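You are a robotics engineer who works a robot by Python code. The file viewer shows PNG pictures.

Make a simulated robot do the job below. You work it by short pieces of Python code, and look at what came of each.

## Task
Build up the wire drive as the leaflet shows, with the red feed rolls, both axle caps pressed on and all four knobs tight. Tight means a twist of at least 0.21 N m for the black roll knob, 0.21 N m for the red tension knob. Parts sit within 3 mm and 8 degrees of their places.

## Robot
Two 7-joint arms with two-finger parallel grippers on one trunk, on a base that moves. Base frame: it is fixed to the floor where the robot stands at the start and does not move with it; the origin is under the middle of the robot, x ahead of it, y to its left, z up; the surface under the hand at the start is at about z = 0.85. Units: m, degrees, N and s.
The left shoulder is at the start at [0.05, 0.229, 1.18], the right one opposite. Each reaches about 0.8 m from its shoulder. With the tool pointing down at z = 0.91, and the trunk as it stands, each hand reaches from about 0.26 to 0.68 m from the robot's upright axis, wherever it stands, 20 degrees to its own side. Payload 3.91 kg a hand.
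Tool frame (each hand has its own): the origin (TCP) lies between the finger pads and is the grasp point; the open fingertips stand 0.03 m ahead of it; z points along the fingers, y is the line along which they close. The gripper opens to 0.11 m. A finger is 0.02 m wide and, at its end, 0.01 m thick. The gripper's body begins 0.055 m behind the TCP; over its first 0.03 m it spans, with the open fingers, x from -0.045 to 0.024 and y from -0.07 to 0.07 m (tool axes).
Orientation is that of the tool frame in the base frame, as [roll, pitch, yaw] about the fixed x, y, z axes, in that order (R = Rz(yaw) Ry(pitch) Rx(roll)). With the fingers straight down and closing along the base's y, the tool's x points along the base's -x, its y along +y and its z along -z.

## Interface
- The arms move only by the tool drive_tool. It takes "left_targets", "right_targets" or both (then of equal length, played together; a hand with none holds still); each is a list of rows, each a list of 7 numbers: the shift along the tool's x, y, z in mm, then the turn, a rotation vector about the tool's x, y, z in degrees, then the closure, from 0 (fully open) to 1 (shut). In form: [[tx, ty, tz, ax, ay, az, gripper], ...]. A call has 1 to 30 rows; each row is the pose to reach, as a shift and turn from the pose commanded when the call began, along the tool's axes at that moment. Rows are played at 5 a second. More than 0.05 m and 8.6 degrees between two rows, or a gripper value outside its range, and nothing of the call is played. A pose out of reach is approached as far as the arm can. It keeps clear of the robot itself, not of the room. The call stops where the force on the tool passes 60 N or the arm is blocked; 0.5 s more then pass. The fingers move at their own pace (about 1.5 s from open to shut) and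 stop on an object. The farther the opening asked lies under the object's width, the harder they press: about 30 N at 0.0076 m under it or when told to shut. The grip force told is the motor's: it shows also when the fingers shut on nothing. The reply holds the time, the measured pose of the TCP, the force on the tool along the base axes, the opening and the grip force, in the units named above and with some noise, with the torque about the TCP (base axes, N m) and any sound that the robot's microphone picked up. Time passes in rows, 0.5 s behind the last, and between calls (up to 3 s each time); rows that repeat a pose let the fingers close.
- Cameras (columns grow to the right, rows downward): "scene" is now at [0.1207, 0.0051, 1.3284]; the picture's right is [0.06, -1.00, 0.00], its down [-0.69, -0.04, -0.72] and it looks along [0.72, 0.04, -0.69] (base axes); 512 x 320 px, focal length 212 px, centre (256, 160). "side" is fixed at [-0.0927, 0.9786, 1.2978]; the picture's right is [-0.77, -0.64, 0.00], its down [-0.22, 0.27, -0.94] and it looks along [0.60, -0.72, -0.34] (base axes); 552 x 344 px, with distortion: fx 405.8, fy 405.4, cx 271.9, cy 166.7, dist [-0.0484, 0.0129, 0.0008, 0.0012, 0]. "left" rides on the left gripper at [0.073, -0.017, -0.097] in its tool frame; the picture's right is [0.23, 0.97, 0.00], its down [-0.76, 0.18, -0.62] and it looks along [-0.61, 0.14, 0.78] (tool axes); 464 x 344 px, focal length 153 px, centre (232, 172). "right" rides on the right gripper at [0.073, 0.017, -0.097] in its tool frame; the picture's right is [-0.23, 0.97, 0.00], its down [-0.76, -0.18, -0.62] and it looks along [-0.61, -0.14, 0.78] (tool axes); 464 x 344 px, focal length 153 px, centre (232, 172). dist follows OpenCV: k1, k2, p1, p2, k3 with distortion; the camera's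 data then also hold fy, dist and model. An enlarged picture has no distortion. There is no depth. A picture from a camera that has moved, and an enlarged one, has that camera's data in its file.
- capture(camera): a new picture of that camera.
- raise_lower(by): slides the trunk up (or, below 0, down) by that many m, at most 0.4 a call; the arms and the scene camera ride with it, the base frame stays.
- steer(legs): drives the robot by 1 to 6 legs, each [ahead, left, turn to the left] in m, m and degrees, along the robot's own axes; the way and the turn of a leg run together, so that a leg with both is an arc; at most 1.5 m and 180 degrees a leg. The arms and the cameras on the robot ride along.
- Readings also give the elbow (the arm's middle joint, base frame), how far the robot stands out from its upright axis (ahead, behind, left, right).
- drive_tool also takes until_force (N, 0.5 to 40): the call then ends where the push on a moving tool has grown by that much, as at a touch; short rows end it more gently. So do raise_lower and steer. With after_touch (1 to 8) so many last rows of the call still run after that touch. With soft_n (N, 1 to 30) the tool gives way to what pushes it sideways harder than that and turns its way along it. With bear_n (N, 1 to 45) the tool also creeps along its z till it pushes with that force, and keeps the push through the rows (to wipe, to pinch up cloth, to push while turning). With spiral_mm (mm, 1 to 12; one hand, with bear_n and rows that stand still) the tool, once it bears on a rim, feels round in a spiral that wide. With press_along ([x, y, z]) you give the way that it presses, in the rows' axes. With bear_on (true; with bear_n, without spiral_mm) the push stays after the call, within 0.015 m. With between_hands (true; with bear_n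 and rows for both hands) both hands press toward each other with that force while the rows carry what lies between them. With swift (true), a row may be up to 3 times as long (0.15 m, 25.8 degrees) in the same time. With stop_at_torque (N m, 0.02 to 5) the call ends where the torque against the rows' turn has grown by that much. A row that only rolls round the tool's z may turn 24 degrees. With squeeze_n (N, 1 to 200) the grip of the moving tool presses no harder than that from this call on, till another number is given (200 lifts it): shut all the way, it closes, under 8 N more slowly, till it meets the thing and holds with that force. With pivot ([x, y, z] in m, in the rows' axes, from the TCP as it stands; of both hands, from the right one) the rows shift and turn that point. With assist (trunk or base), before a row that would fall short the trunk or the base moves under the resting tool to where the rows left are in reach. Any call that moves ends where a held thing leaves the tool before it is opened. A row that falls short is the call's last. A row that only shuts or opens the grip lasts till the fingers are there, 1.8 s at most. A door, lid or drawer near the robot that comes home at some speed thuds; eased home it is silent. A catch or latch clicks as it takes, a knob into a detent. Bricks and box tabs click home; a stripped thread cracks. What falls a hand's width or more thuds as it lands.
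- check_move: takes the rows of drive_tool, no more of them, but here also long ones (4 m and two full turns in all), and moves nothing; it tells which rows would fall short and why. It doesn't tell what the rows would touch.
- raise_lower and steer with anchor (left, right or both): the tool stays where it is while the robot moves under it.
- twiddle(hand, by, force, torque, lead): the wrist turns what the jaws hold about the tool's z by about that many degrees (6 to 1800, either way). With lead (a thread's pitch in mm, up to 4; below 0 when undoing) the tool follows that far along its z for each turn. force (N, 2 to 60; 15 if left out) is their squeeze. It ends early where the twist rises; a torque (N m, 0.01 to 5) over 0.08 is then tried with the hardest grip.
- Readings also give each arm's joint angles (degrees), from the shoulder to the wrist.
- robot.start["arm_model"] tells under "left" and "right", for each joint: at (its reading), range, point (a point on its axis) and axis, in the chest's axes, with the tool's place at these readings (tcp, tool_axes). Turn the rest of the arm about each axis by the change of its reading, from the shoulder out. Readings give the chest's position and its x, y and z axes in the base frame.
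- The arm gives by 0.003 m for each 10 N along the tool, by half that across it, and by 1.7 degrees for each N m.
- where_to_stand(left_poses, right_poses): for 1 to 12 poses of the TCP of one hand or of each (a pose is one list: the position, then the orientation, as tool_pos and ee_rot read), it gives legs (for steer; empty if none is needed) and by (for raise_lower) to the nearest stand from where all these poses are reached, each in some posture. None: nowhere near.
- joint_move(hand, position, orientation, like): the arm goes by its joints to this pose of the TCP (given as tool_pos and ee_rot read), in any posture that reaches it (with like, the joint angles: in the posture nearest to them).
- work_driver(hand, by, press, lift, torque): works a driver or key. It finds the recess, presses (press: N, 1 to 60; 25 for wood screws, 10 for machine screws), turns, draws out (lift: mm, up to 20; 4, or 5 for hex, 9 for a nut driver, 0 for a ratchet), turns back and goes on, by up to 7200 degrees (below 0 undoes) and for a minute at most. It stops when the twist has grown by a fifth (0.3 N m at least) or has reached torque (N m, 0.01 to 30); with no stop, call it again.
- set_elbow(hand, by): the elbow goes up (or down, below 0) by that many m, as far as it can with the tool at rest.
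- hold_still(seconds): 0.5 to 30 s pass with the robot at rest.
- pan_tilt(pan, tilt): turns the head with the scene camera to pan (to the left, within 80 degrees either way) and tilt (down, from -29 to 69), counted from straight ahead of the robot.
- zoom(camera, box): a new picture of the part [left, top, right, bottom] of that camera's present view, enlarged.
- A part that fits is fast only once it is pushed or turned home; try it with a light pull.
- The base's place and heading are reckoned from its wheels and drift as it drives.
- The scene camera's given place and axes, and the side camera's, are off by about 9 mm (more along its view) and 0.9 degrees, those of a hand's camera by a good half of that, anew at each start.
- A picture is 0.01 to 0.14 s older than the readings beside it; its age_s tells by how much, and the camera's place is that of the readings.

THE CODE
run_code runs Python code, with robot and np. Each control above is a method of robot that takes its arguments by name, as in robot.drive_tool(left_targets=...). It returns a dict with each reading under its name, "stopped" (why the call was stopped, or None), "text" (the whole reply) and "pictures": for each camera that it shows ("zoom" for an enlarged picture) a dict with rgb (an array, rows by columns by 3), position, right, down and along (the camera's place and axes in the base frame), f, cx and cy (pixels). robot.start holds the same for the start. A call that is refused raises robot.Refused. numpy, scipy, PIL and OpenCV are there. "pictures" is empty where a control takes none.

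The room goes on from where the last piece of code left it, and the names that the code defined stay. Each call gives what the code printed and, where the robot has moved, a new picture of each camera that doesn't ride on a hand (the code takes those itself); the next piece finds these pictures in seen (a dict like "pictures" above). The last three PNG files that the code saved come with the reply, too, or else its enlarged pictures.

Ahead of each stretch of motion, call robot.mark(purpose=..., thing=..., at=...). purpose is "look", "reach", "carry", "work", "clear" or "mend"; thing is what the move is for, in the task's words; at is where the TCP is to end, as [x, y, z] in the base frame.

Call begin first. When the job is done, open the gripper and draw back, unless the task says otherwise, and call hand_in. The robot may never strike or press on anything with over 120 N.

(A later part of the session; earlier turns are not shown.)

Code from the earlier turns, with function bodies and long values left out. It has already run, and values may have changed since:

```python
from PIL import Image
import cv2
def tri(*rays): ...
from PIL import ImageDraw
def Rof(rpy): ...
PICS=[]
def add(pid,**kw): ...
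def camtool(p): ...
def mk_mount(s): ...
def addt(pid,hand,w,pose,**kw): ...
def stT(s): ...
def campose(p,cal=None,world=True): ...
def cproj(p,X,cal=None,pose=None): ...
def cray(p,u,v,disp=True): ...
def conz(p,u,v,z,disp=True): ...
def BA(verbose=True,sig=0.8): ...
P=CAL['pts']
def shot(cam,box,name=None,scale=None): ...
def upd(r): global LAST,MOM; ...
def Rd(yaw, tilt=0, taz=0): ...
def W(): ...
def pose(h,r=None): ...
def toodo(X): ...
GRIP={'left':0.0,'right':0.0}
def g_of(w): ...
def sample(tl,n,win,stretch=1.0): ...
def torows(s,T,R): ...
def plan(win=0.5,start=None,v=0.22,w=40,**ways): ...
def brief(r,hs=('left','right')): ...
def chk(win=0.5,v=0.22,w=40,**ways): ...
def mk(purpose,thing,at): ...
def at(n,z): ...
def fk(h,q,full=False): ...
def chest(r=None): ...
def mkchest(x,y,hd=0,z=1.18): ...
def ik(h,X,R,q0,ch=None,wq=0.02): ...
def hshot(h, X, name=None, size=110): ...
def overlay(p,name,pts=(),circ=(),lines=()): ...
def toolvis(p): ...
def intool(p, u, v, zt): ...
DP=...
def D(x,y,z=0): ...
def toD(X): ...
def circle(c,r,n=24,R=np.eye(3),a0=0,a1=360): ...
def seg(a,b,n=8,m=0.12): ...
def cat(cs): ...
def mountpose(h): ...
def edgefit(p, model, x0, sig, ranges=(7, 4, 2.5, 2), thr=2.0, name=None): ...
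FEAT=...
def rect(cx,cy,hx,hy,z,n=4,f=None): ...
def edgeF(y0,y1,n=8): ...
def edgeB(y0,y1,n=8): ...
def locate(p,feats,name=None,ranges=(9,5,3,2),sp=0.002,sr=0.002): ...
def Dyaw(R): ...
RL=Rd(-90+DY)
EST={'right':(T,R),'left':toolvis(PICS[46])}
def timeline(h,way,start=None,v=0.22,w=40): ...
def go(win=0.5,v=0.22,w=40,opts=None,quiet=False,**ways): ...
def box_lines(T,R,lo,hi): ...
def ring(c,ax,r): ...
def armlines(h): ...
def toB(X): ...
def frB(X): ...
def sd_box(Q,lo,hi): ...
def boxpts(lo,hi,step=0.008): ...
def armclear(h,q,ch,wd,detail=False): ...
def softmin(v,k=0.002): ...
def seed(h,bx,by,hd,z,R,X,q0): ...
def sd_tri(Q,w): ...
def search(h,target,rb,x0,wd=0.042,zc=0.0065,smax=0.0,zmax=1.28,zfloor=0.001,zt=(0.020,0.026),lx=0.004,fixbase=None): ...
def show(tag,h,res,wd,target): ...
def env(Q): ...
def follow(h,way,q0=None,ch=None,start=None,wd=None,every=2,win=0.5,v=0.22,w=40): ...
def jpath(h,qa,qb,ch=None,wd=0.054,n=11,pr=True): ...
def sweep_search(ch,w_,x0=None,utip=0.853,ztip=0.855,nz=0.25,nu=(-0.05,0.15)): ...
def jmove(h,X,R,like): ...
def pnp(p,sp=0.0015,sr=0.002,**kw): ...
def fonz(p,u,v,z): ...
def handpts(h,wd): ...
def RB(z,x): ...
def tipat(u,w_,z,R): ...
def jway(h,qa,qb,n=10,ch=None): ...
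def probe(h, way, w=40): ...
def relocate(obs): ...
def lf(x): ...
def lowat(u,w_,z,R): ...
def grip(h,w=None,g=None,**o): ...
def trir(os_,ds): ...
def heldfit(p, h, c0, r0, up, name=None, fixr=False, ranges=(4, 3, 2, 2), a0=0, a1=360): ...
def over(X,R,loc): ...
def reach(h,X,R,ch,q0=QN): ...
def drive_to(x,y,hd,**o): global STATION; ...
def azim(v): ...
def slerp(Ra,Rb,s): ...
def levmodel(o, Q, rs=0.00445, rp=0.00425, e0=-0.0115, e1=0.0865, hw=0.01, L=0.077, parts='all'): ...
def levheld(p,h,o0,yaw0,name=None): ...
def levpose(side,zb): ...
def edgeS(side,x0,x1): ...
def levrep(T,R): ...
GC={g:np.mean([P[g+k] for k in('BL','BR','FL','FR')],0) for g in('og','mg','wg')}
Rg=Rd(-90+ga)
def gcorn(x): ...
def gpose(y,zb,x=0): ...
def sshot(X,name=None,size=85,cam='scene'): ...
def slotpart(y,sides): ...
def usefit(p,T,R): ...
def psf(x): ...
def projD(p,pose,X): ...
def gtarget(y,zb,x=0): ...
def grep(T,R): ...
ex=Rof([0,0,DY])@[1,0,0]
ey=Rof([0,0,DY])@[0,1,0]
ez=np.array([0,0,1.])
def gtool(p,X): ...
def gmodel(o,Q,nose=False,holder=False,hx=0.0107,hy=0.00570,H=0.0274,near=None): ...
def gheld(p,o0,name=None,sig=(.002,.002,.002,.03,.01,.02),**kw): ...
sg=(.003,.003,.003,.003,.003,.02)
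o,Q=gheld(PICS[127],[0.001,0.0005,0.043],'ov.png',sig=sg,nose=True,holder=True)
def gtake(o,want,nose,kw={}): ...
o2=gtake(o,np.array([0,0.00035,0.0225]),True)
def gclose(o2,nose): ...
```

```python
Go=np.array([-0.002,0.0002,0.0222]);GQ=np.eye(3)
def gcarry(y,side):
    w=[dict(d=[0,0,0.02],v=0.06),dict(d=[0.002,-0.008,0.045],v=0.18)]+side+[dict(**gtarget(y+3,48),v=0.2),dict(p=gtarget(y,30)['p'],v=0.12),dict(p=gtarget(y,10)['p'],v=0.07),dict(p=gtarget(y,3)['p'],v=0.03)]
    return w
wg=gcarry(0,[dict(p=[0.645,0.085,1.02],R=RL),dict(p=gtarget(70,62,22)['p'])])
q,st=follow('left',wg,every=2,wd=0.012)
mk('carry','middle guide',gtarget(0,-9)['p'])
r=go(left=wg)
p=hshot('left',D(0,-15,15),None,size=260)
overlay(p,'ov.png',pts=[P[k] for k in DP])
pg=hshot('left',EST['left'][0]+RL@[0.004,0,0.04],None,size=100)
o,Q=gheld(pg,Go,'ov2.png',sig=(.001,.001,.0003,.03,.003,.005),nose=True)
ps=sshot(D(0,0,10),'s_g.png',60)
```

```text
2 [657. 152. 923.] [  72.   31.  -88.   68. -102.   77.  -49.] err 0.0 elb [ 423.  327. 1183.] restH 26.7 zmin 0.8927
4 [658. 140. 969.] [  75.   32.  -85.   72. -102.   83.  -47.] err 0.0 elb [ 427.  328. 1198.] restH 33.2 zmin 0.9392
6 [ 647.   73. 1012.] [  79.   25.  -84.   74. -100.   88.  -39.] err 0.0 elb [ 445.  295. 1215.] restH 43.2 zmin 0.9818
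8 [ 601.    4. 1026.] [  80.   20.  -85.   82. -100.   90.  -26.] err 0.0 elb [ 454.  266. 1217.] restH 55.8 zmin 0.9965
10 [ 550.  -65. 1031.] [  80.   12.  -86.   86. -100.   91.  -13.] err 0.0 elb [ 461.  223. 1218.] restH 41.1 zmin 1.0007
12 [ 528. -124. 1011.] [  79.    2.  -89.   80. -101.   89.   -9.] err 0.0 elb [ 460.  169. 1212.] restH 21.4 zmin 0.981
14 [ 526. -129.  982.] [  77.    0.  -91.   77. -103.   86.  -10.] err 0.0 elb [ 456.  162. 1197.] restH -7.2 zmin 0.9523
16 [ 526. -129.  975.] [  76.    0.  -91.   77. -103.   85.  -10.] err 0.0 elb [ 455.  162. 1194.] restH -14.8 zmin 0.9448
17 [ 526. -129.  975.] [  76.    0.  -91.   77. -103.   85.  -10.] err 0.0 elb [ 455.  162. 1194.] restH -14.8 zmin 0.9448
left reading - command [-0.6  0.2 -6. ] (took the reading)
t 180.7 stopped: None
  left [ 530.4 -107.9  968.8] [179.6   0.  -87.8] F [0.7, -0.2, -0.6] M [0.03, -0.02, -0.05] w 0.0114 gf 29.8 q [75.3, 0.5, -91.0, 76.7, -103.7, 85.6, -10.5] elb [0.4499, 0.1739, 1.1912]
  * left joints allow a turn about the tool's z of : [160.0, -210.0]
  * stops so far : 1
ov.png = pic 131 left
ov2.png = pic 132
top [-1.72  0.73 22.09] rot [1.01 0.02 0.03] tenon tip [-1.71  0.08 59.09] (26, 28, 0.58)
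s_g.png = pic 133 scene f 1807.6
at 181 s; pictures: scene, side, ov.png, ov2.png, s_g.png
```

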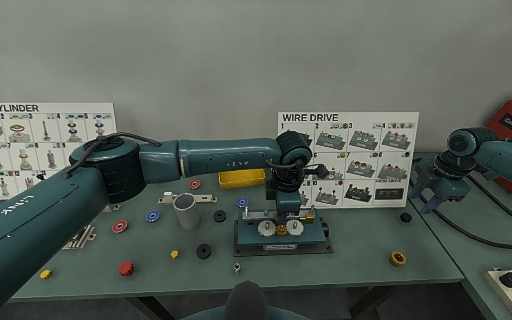

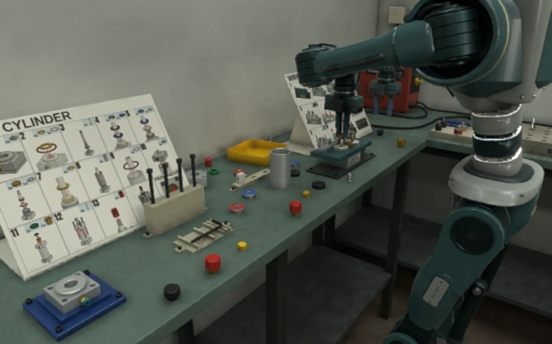

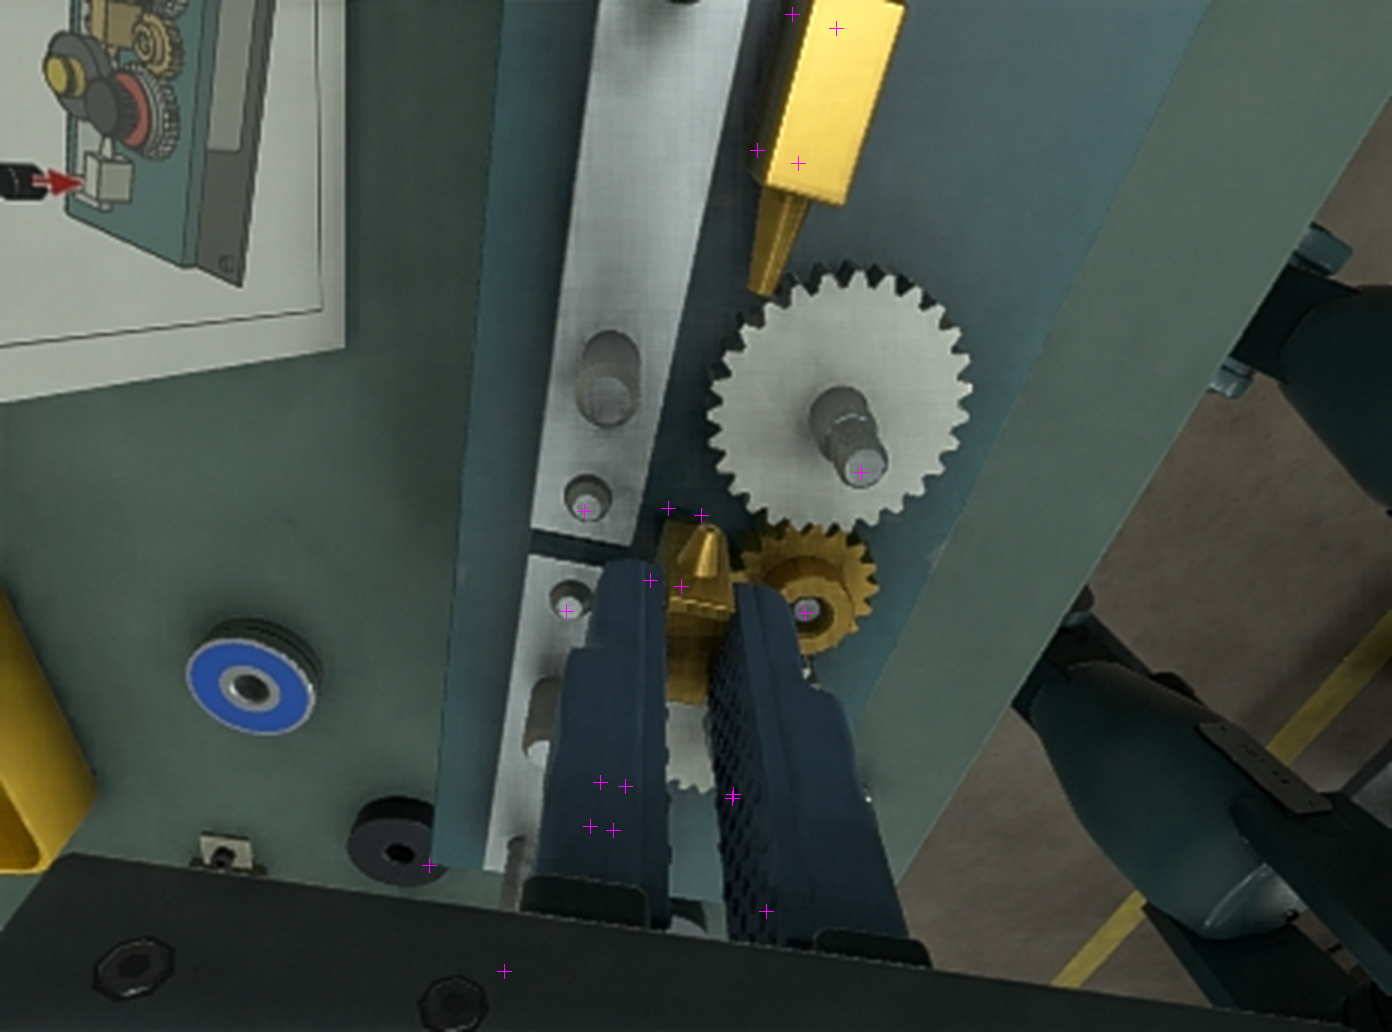

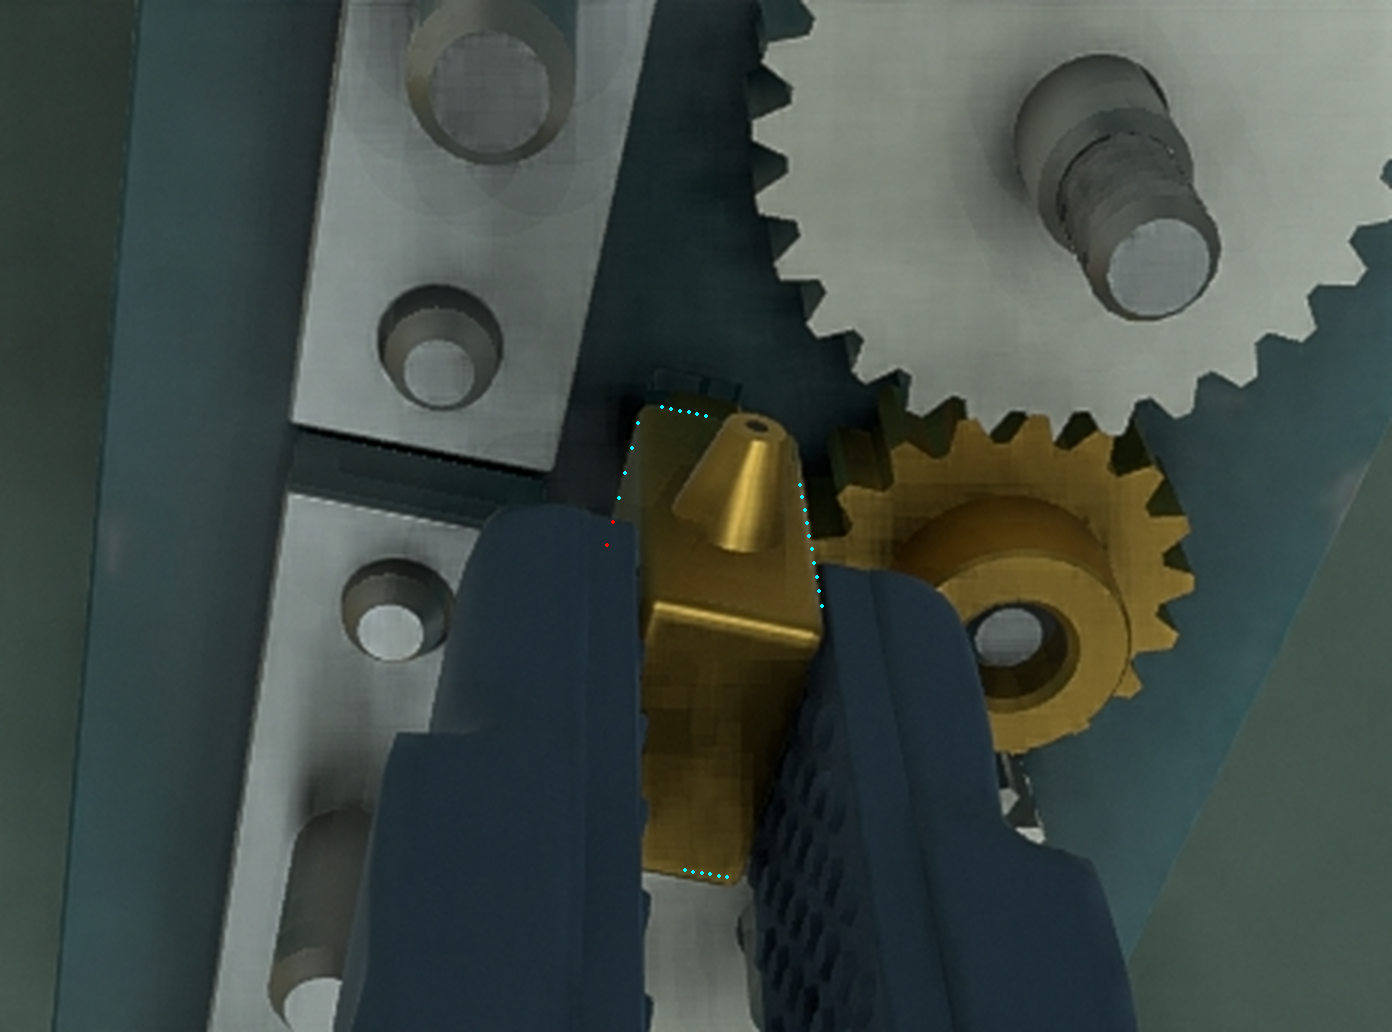

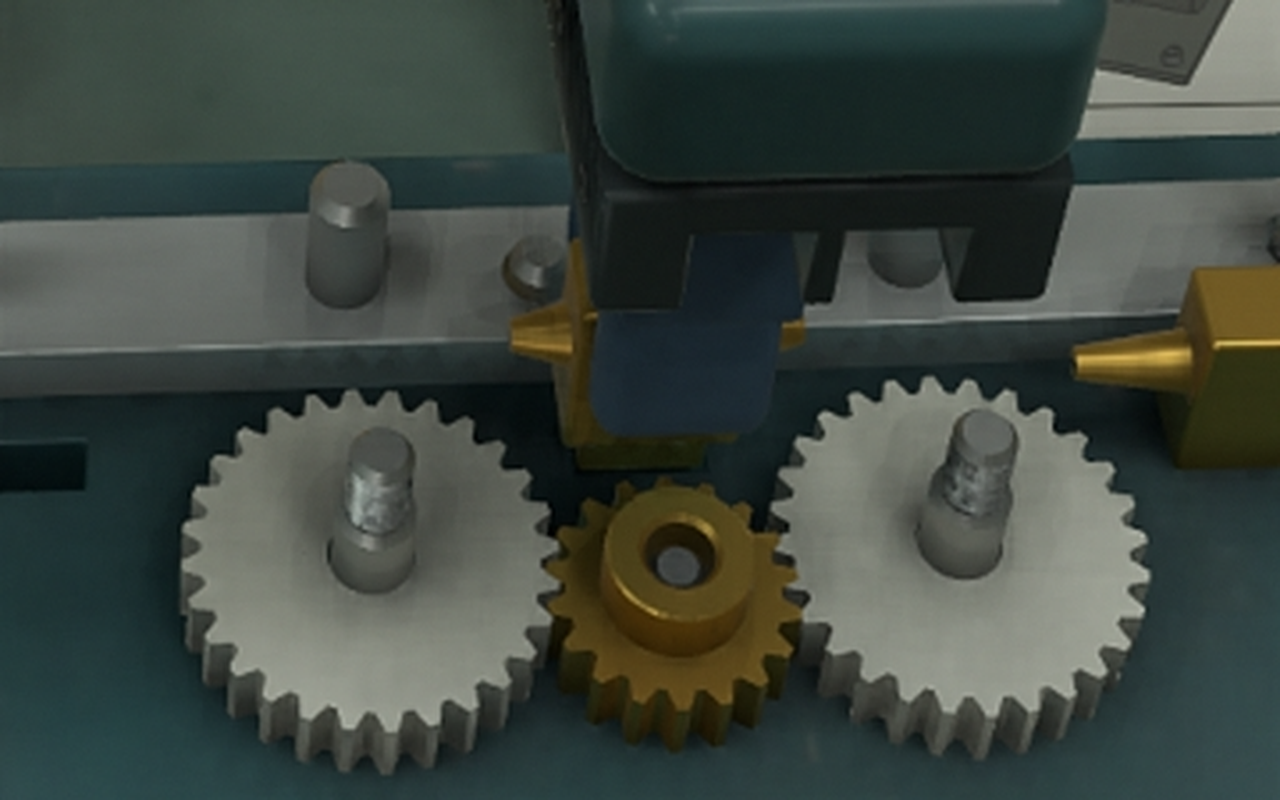

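```python
def bright(p,name,box=None,gain=2.5,z=2,pts=()):
    s=p['scale'];im=Image.fromarray(np.clip(255*(np.asarray(p['rgb']).astype(float)*gain/255)**0.8,0,255).astype(np.uint8))
    im=im.resize((int(im.width*s*z),int(im.height*s*z)),Image.BICUBIC);d=ImageDraw.Draw(im)
    for u,v in pts: u*=z;v*=z;d.ellipse([u-2,v-2,u+2,v+2],fill=(255,0,255))
    if box: im=im.crop([int(b*z) for b in box])
    im.save(name)
p=PICS[131]
T,R=locate(p,['shR','pvR','pvL',edgeF(-70,30),edgeB(-70,105),circle(D(-26,0,16),.0025,10,RL,-90,150)],None,ranges=(6,4,3,2))
Go=np.array([-0.0019,0.0003,0.0222]);GQ=cv2.Rodrigues(np.radians([0.5,0,0]))[0]; grep(T,R)
def scenefit(ps,feats):
    R0,t0=campose(ps); psf=lambda x:(cv2.Rodrigues(np.array(x[3:]))[0]@R0,t0+x[:3])
    C=cat([FEAT[k]() if isinstance(k,str) else k for k in feats]);xs,inf=edgefit(ps,lambda x:(*C,psf(x)),np.zeros(6),[.002]*3+[.003]*3,(6,4,2,2));print('scene fit',inf);return psf(xs)
def tenpts(T,R,y):
    A=R@GQ;o=T+R@Go
    return [o+A@[a,b,.037] for a,b in[(.008,-.003),(.008,.003),(-.008,.003)]]+[D(a,y+b,0) for a,b in[(3.4,-8.4),(-3.4,-8.4),(-3.4,8.4)]]
ps=PICS[133];pp=scenefit(ps,['shR','shL','pin','pvL'])
a=projD(PICS[132],usefit(p,T,R),tenpts(T,R,0));b=projD(ps,pp,tenpts(T,R,0));print(a.tolist(),b.tolist())
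bright(PICS[132],'b1.png',(590,320,830,500),gain=3,z=5,pts=a)
bright(ps,'b2.png',(520,390,780,520),gain=3,z=5,pts=b)
```

```text
locate: shift [ 0.54 -0.06  1.55] rot [0.01 0.01 0.05] (74, 74, 0.32)
tenon tip [-0.66  1.18 -0.13] lean x,y [-0.04 -0.13] yaw -0.03
scene fit (60, 64, 0.15)
[[663.6, 388.9], [737.4, 404.2], [688.8, 576.6], [655.1, 368.7], [739.4, 386.2], [688.1, 568.8]] [[688.4, 429.9], [695.0, 472.0], [568.6, 475.7], [699.7, 421.5], [707.3, 469.1], [574.6, 473.2]]
at 181 s; pictures: b1.png, b2.png
```

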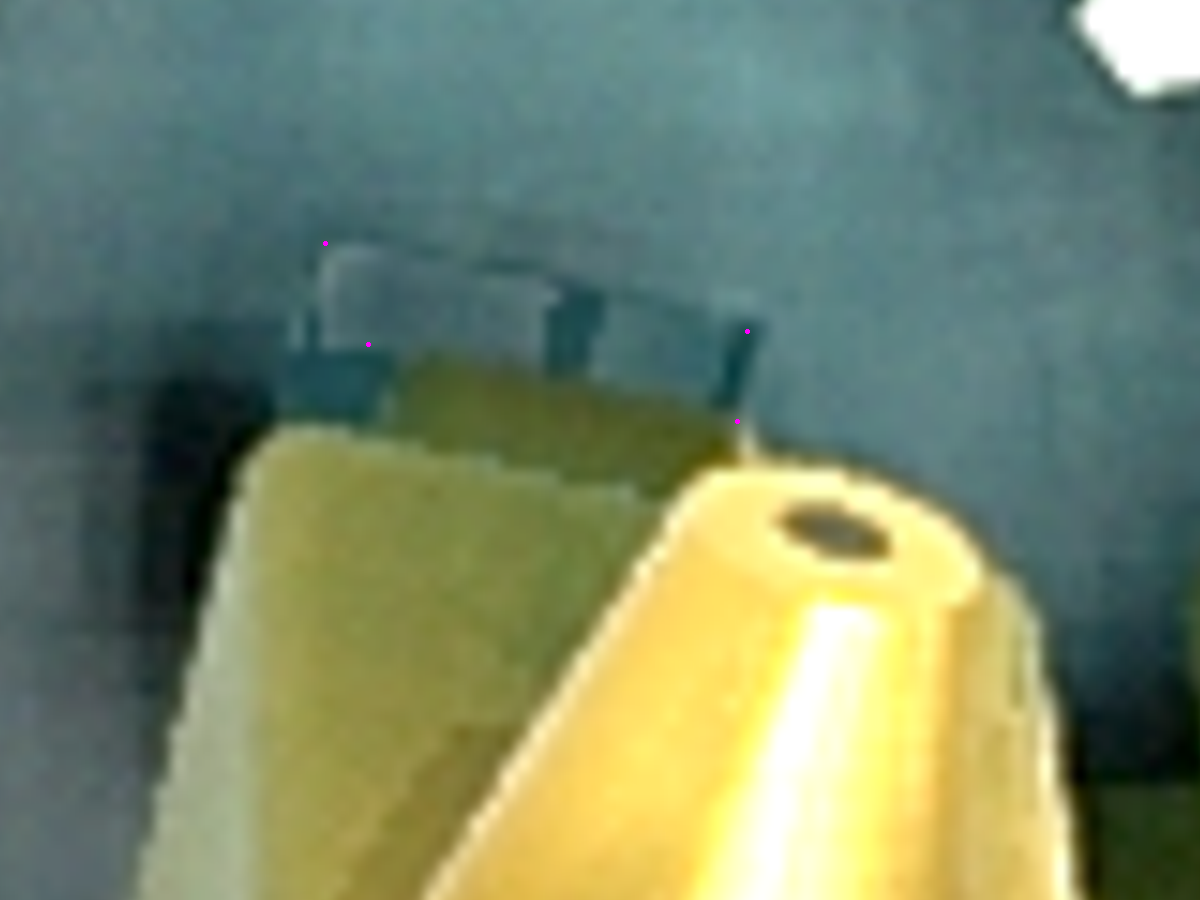

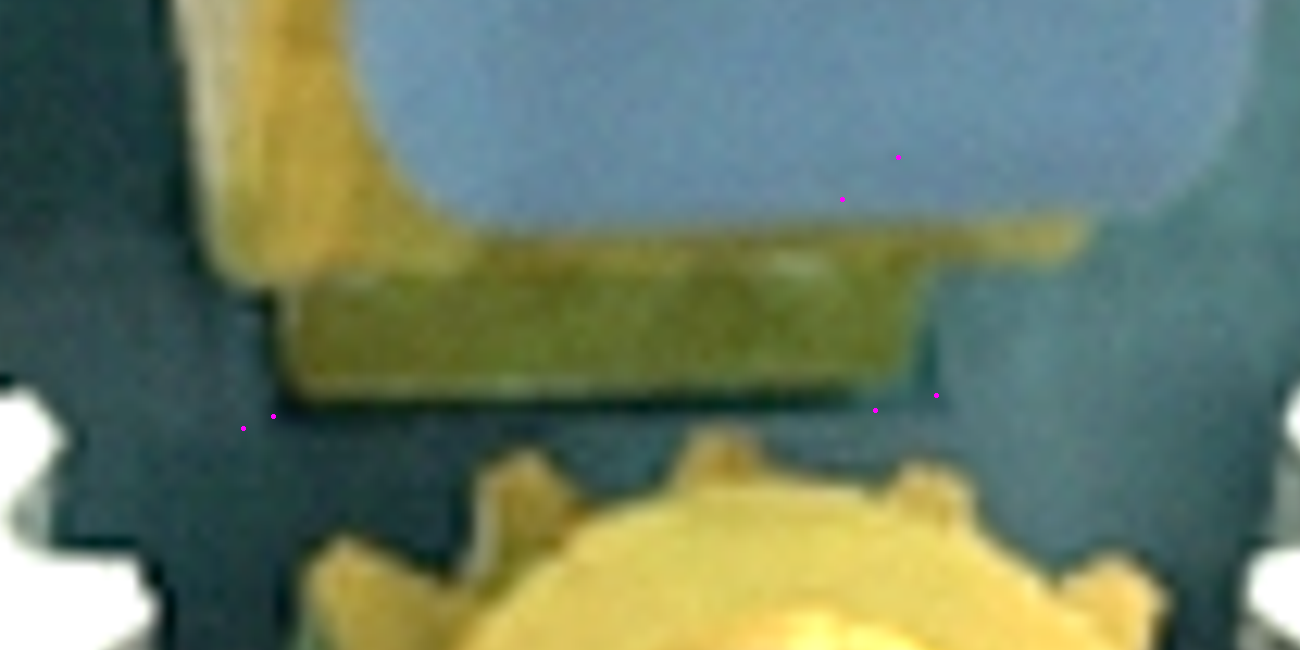

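```python
EST['left']=(T,R)
r=go(left=[dict(d=ex*0.00075-ey*0.0004+ez*0.0002,t=0.25),dict(t=0.25),dict(d=-ez*0.0125,v=0.02)],win=0.2,opts=dict(until_force=5))
p=hshot('left',D(0,-15,15),None,size=260)
T,R=locate(p,['shR','pvR','pvL',edgeF(-70,20),edgeB(-60,90)],None,ranges=(7,4,3,2)); grep(T,R)
pg=hshot('left',EST['left'][0]+RL@[0.004,0,0.04],'l_g.png',size=100)
ps=sshot(D(0,0,10),'s_g.png',60)
```

```text
left reading - command [ 0.4 -1.2  0.9] 
t 182.4 stopped: None
  left [ 531.7 -108.4  960.2] [179.6   0.  -87.8] F [-0.2, 0.7, -0.8] M [0.06, 0.02, 0.03] w 0.0114 gf 30.1 q [74.4, 0.1, -91.7, 75.6, -104.4, 84.6, -11.0] elb [0.4496, 0.17, 1.1828]
  * left joints allow a turn about the tool's z of : [160.0, -190.0]
  * stops so far : 1
locate: shift [-1.06 -0.66  1.46] rot [0.02 0.01 0.06] (63, 64, 0.33)
tenon tip [  0.45   0.56 -10.44] lean x,y [-0.04 -0.05] yaw -0.12
l_g.png = pic 135 left f 710.2
s_g.png = pic 136 scene f 1807.6
at 182 s; pictures: scene, side, l_g.png, s_g.png
```

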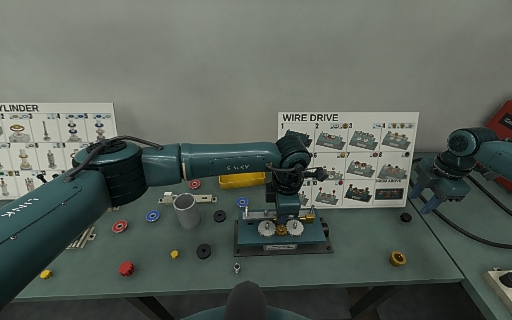

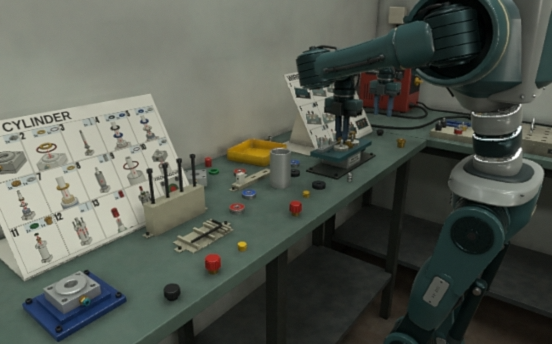

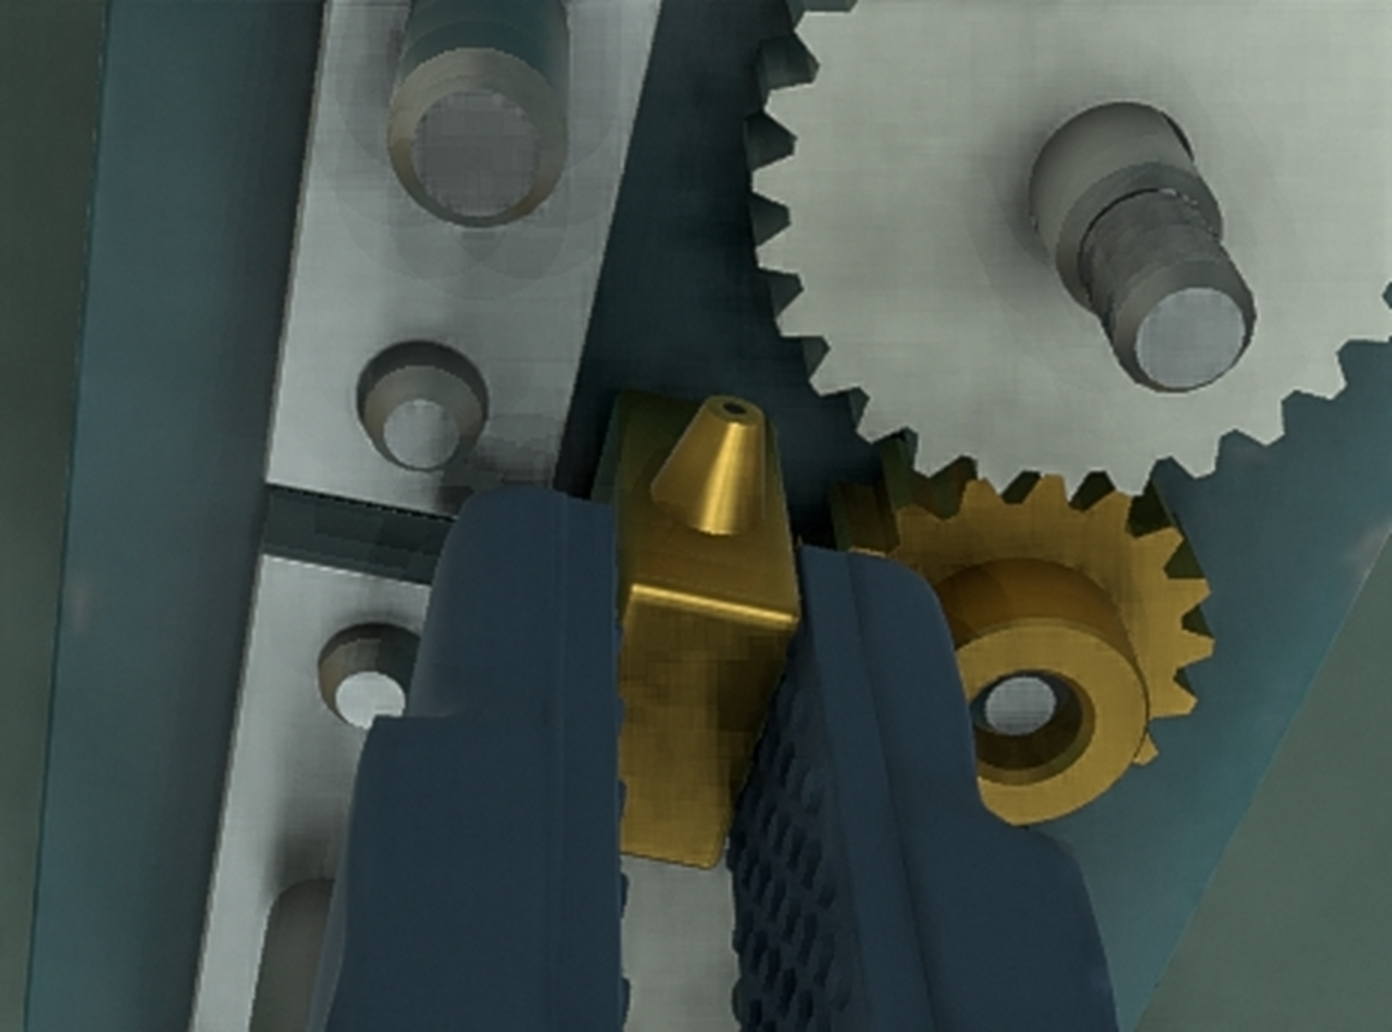

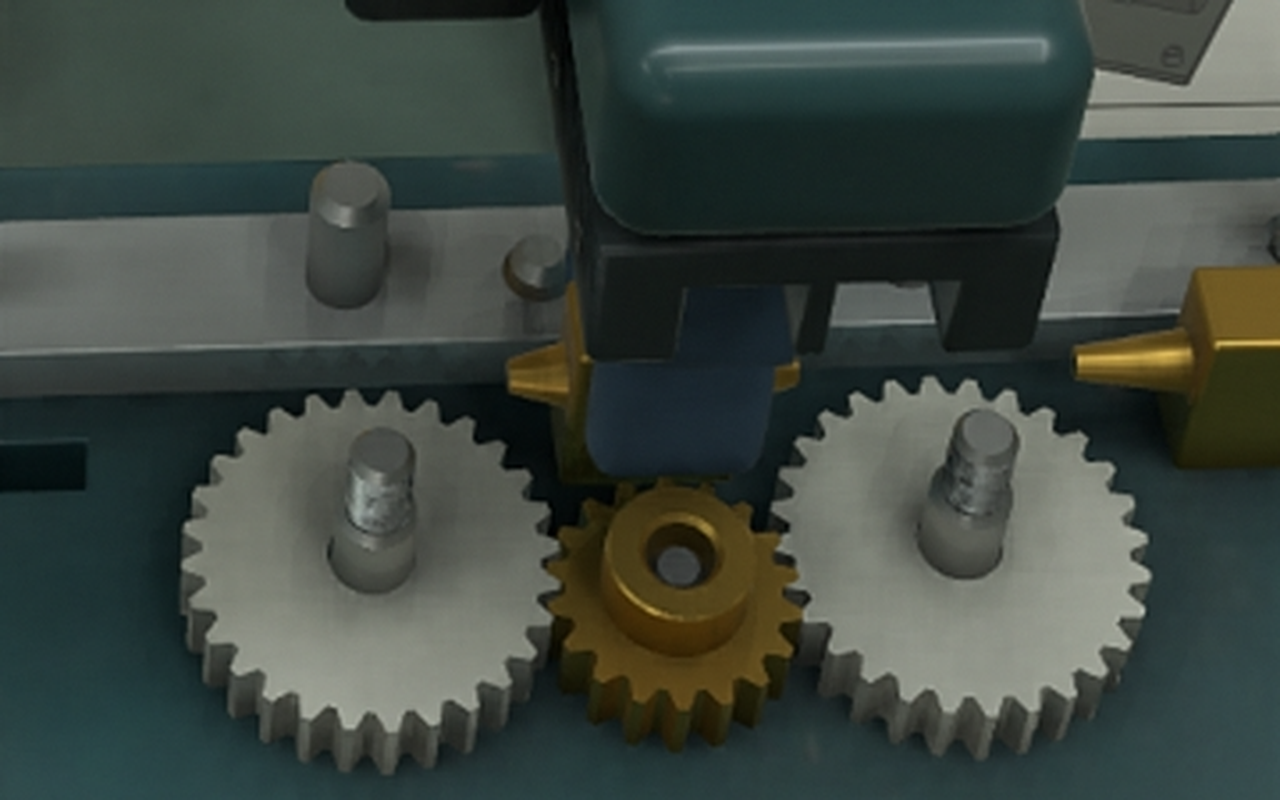

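```python
EST['left']=(T,R)
GW=GC['wg']-ey*0.007+[0.0005,0,0.0215]
wl=[dict(d=[0,0,0.015],v=0.08),dict(d=[0,0.002,0.035],v=0.18,w=0.024),dict(p=D(35,70,108),R=Rg),dict(p=[0.63,0.10,1.01]),dict(p=GW+[0.001,-0.02,0.075]),dict(p=GW+[0,0,0.045],v=0.15),dict(p=GW+[0,0,0.016],v=0.07)]
q,st=follow('left',wl,every=2)
mk('clear','middle guide',T+[0,0,0.045]); grip('left',0.017)
mk('reach','inlet guide',GW); r=go(left=wl)
p=hshot('left',GC['wg']+[0,-0.004,-0.01],None,size=100)
o,Q=gheld(p,gtool(p,GC['wg']),'ov.png',sig=sg,nose=True,holder=True)
ps=sshot(D(0,-20,10),'s_g.png',80)
```

```text
2 [ 527. -128.  977.] [  75.    0.  -90.   76. -104.   86.  -11.] err 0.0 elb [ 455.  162. 1191.] restH -12.9 zmin 0.9467
4 [ 543.  -93. 1015.] [  79.    7.  -87.   82. -101.   90.  -12.] err 0.0 elb [ 461.  195. 1211.] restH 25.7 zmin 0.9852
6 [ 584.  -16. 1017.] [  79.   18.  -87.   84. -100.   89.  -21.] err 0.0 elb [ 455.  256. 1215.] restH 29.9 zmin 0.9873
8 [ 625.   61. 1011.] [ 79.  26. -86.  80. -99.  87. -33.] err 0.0 elb [ 443.  300. 1217.] restH 41.2 zmin 0.9805
10 [649. 144. 995.] [ 78.  35. -86.  77. -99.  85. -45.] err 0.0 elb [ 424.  341. 1215.] restH 24.8 zmin 0.9649
12 [656. 196. 961.] [  75.   38.  -87.   73. -100.   81.  -52.] err 0.0 elb [ 410.  360. 1203.] restH 37.9 zmin 0.9311
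14 [656. 200. 933.] [  72.   38.  -87.   70. -101.   77.  -54.] err 0.0 elb [ 409.  357. 1191.] restH 41.4 zmin 0.9025
16 [656. 200. 928.] [  72.   37.  -88.   70. -101.   77.  -54.] err 0.0 elb [ 409.  356. 1189.] restH 37.5 zmin 0.898
left width 0.0169 force 0.1 F [1.7, 1.0, 1.8] t 183.0 None
left reading - command [-0.8 -3.2 -0.4] 
t 186.4 stopped: None
  left [647.1 223.3 927.7] [-179.9   -0.2  -87.5] F [0.3, 0.0, 0.5] M [0.01, -0.03, -0.02] w 0.0236 gf 0.1 q [71.9, 37.6, -87.9, 70.2, -100.5, 76.6, -53.5] elb [0.3964, 0.3621, 1.1893]
  * left joints allow a turn about the tool's z of : [110.0, -230.0]
  * stops so far : 1
ov.png = pic 137
top [-10.29   0.31  38.25] rot [-0.06  0.01  0.12] tenon tip [-10.29   0.35  75.25] (47, 48, 0.35)
s_g.png = pic 138 scene f 1355.7
at 186 s; pictures: scene, side, ov.png, s_g.png
```

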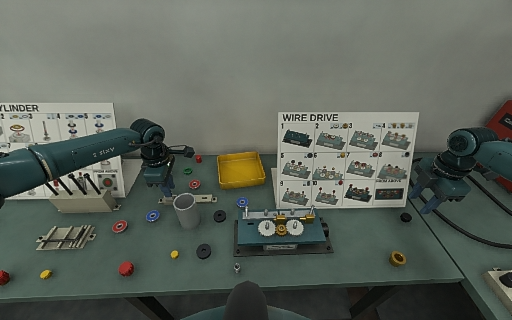

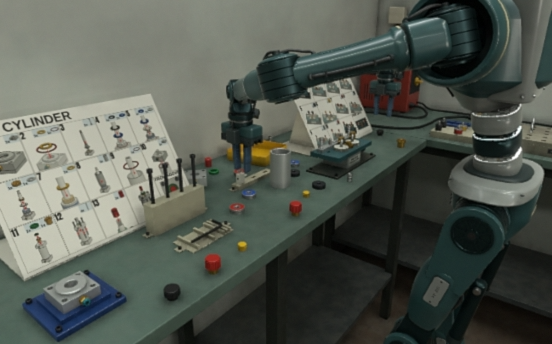

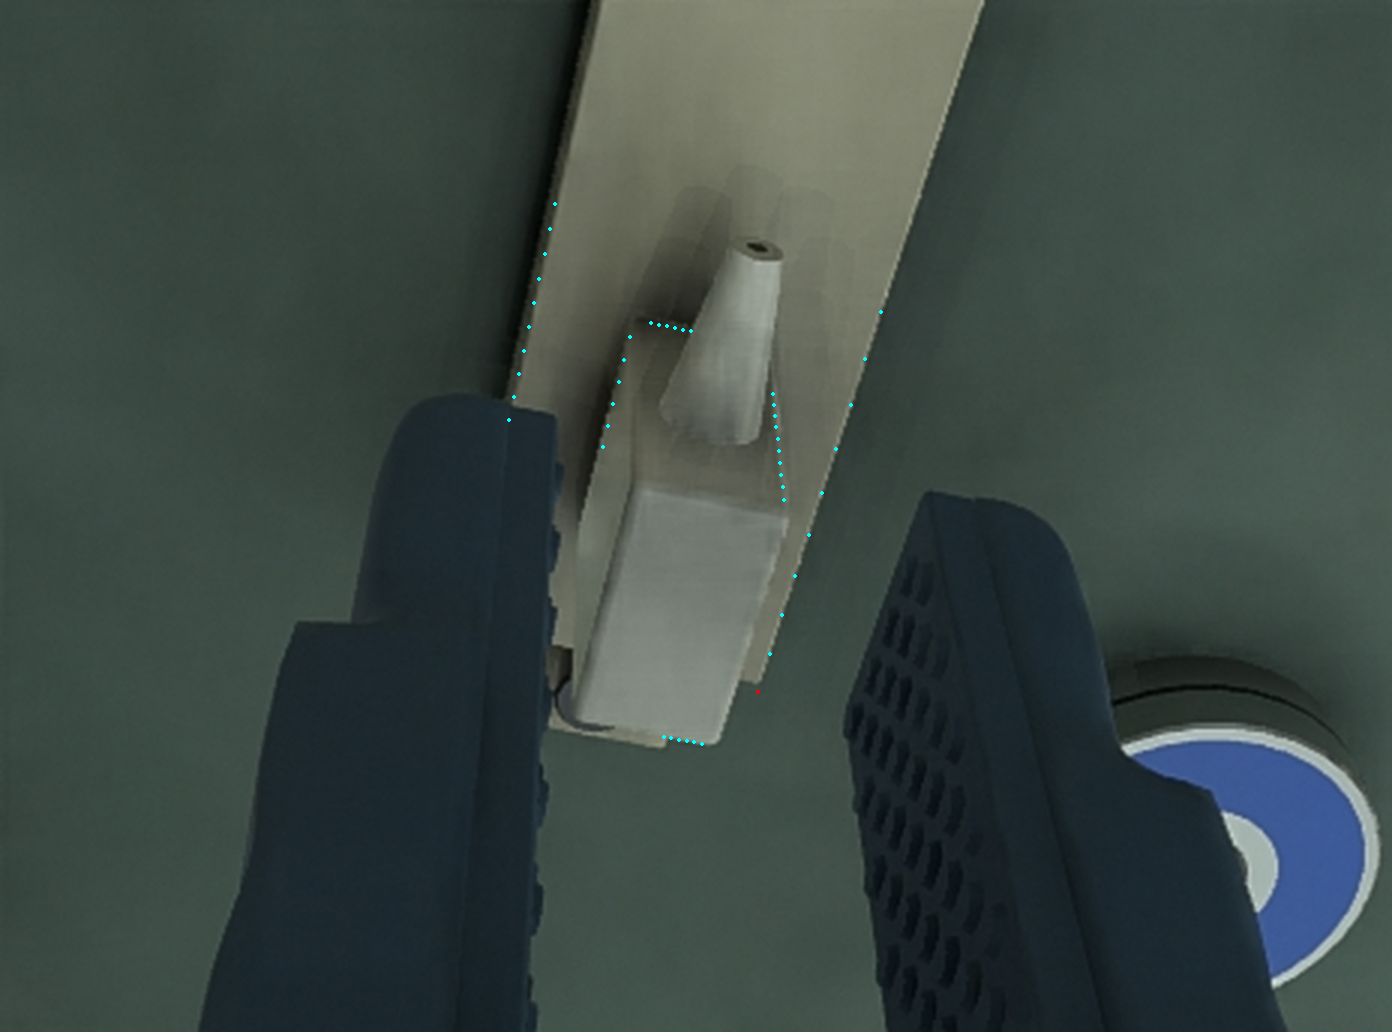

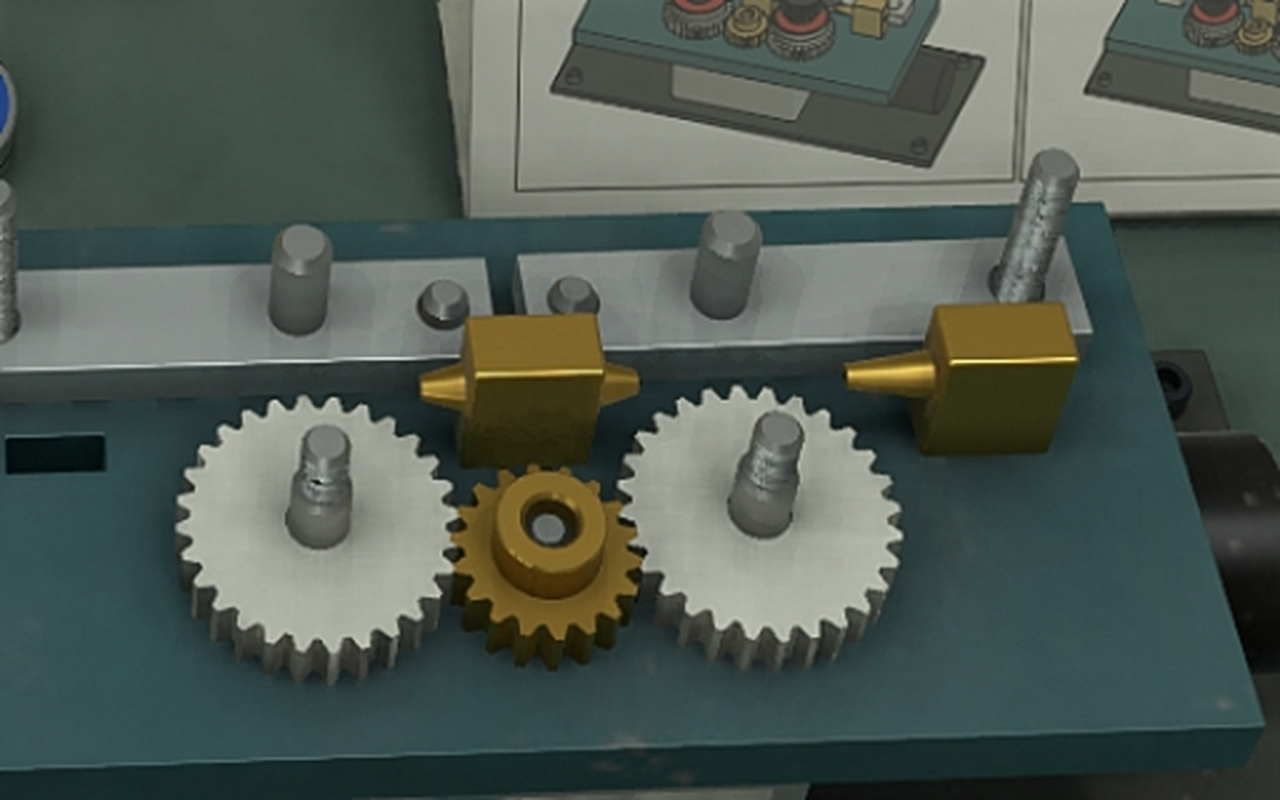

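```python
o2=gtake(o,np.array([-0.0073,0.00035,0.021]),True)
Go,GQ=gclose(o2,True)
```

```text
left reading - command [ 0.1 -1.1 -2.5] 
t 187.4 stopped: None
  left [647.9 228.4 908.3] [180.   -0.2 -87.4] F [0.0, -0.6, 0.8] M [-0.03, 0.03, 0.01] w 0.0217 gf 0.1 q [70.3, 36.9, -88.2, 67.9, -101.0, 74.6, -54.8] elb [0.395, 0.3595, 1.18]
  * left joints allow a turn about the tool's z of : [110.0, -230.0]
  * stops so far : 1
ov.png = pic 139
top [-6.66  0.88 20.16] rot [-0.03 -0.    0.24] tenon tip [-6.66  0.89 57.16] (44, 48, 0.34)
width 0.011 30.0 [-0.7, -0.4, 0.1]
ov.png = pic 140
top [-6.03  0.42 20.15] rot [1.17 0.01 0.22] tenon tip [-6.02 -0.33 57.14] (26, 28, 0.4)
at 188 s; pictures: scene, side, ov.png
```

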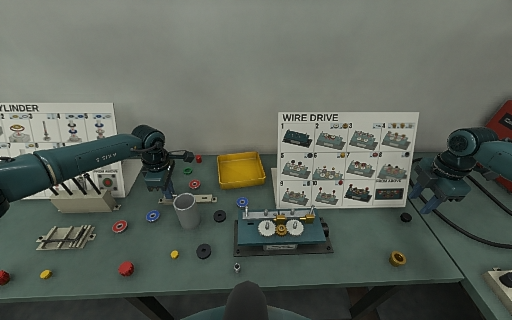

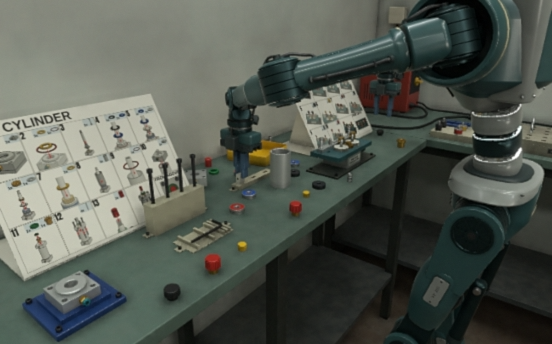

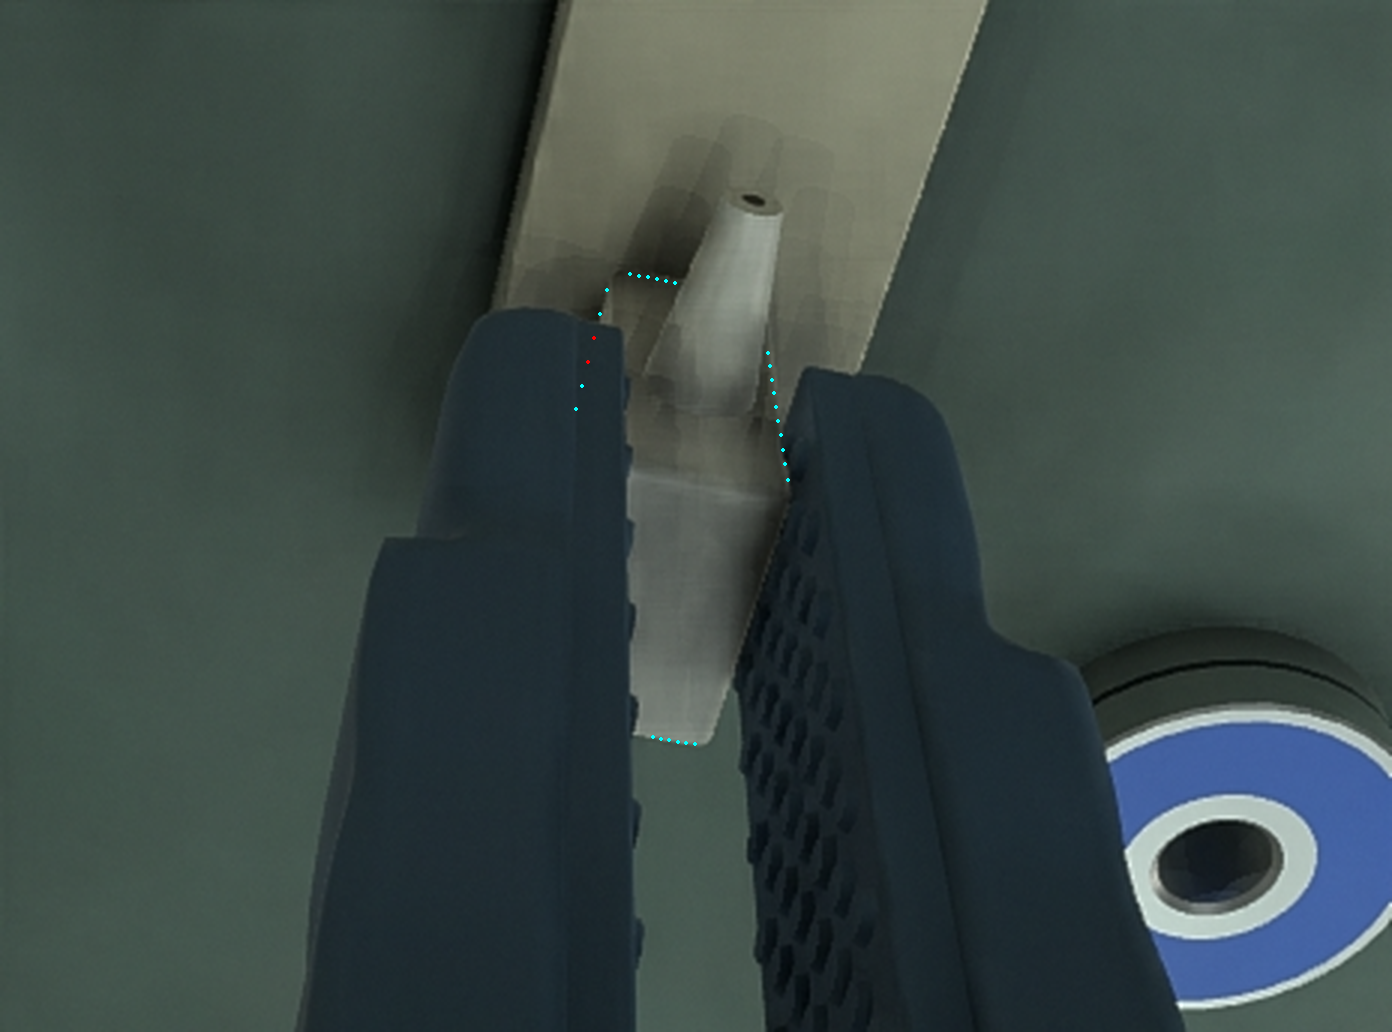

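```python
Go=np.array([-0.006,0.0003,0.0202]);GQ=cv2.Rodrigues(np.radians([0.7,0,0]))[0]
y=76
wg=[dict(d=[0,0,0.02],v=0.06),dict(d=[0.002,-0.008,0.045],v=0.18),dict(p=[0.648,0.10,1.015],R=RL),dict(p=gtarget(120,62,30)['p']),dict(**gtarget(y,54,-1),v=0.18),dict(p=gtarget(y,30)['p'],v=0.1),dict(p=gtarget(y,10)['p'],v=0.07),dict(p=gtarget(y,4.5)['p'],v=0.03)]
q,st=follow('left',wg,every=2,wd=0.012)
mk('carry','inlet guide',gtarget(78,-9)['p'])
r=go(left=wg)
p=hshot('left',D(0,45,15),None,size=260)
overlay(p,'ov.png',pts=[P[k] for k in DP])
pg=hshot('left',EST['left'][0]+RL@[0.004,0,0.04],None,size=100)
o,Q=gheld(pg,Go,'ov2.png',sig=(.001,.001,.0003,.03,.003,.005),nose=True)
ps=sshot(D(0,65,10),'s_g.png',60)
```

```text
2 [656. 203. 920.] [  71.   37.  -88.   69. -101.   76.  -55.] err 0.0 elb [ 408.  356. 1187.] restH 33.0 zmin 0.8902
4 [657. 191. 966.] [  74.   38.  -85.   73. -100.   82.  -52.] err 0.0 elb [ 411.  358. 1202.] restH 39.7 zmin 0.9358
6 [ 654.  120. 1000.] [ 78.  31. -85.  74. -99.  86. -44.] err 0.0 elb [ 433.  323. 1214.] restH 37.2 zmin 0.9703
8 [ 622.   47. 1020.] [ 80.  25. -86.  80. -98.  88. -32.] err 0.0 elb [ 447.  291. 1223.] restH 58.0 zmin 0.9901
10 [ 561.  -12. 1029.] [ 81.  20. -88.  91. -98.  90. -17.] err 0.0 elb [ 454.  269. 1225.] restH 40.9 zmin 0.9991
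12 [ 528.  -55. 1014.] [  80.   14.  -89.   91. -100.   89.  -10.] err 0.0 elb [ 458.  237. 1214.] restH 24.1 zmin 0.9837
14 [527. -57. 984.] [  77.   13.  -92.   90. -102.   86.  -10.] err 0.0 elb [ 456.  233. 1202.] restH -6.2 zmin 0.9534
16 [527. -57. 974.] [  77.   13.  -93.   89. -102.   84.  -10.] err 0.0 elb [ 456.  232. 1199.] restH -15.3 zmin 0.9441
17 [527. -57. 974.] [  77.   13.  -93.   89. -102.   84.  -10.] err 0.0 elb [ 456.  232. 1199.] restH -15.4 zmin 0.9441
left reading - command [ 0.1 -1.1 -1. ] 
t 192.0 stopped: None
  left [528.6 -37.2 973.3] [179.4  -0.4 -87.6] F [-0.2, 0.0, -0.4] M [0.0, 0.0, 0.04] w 0.011 gf 30.1 q [74.7, 13.5, -89.9, 89.4, -104.1, 86.2, -11.0] elb [0.4467, 0.2427, 1.1859]
  * left joints allow a turn about the tool's z of : [160.0, -200.0]
  * stops so far : 1
ov.png = pic 141 left
ov2.png = pic 142
top [-5.76  0.16 20.1 ] rot [0.58 0.03 0.04] tenon tip [-5.74 -0.21 57.09] (24, 28, 0.67)
s_g.png = pic 143 scene f 1807.6
at 192 s; pictures: scene, side, ov.png, ov2.png, s_g.png
```

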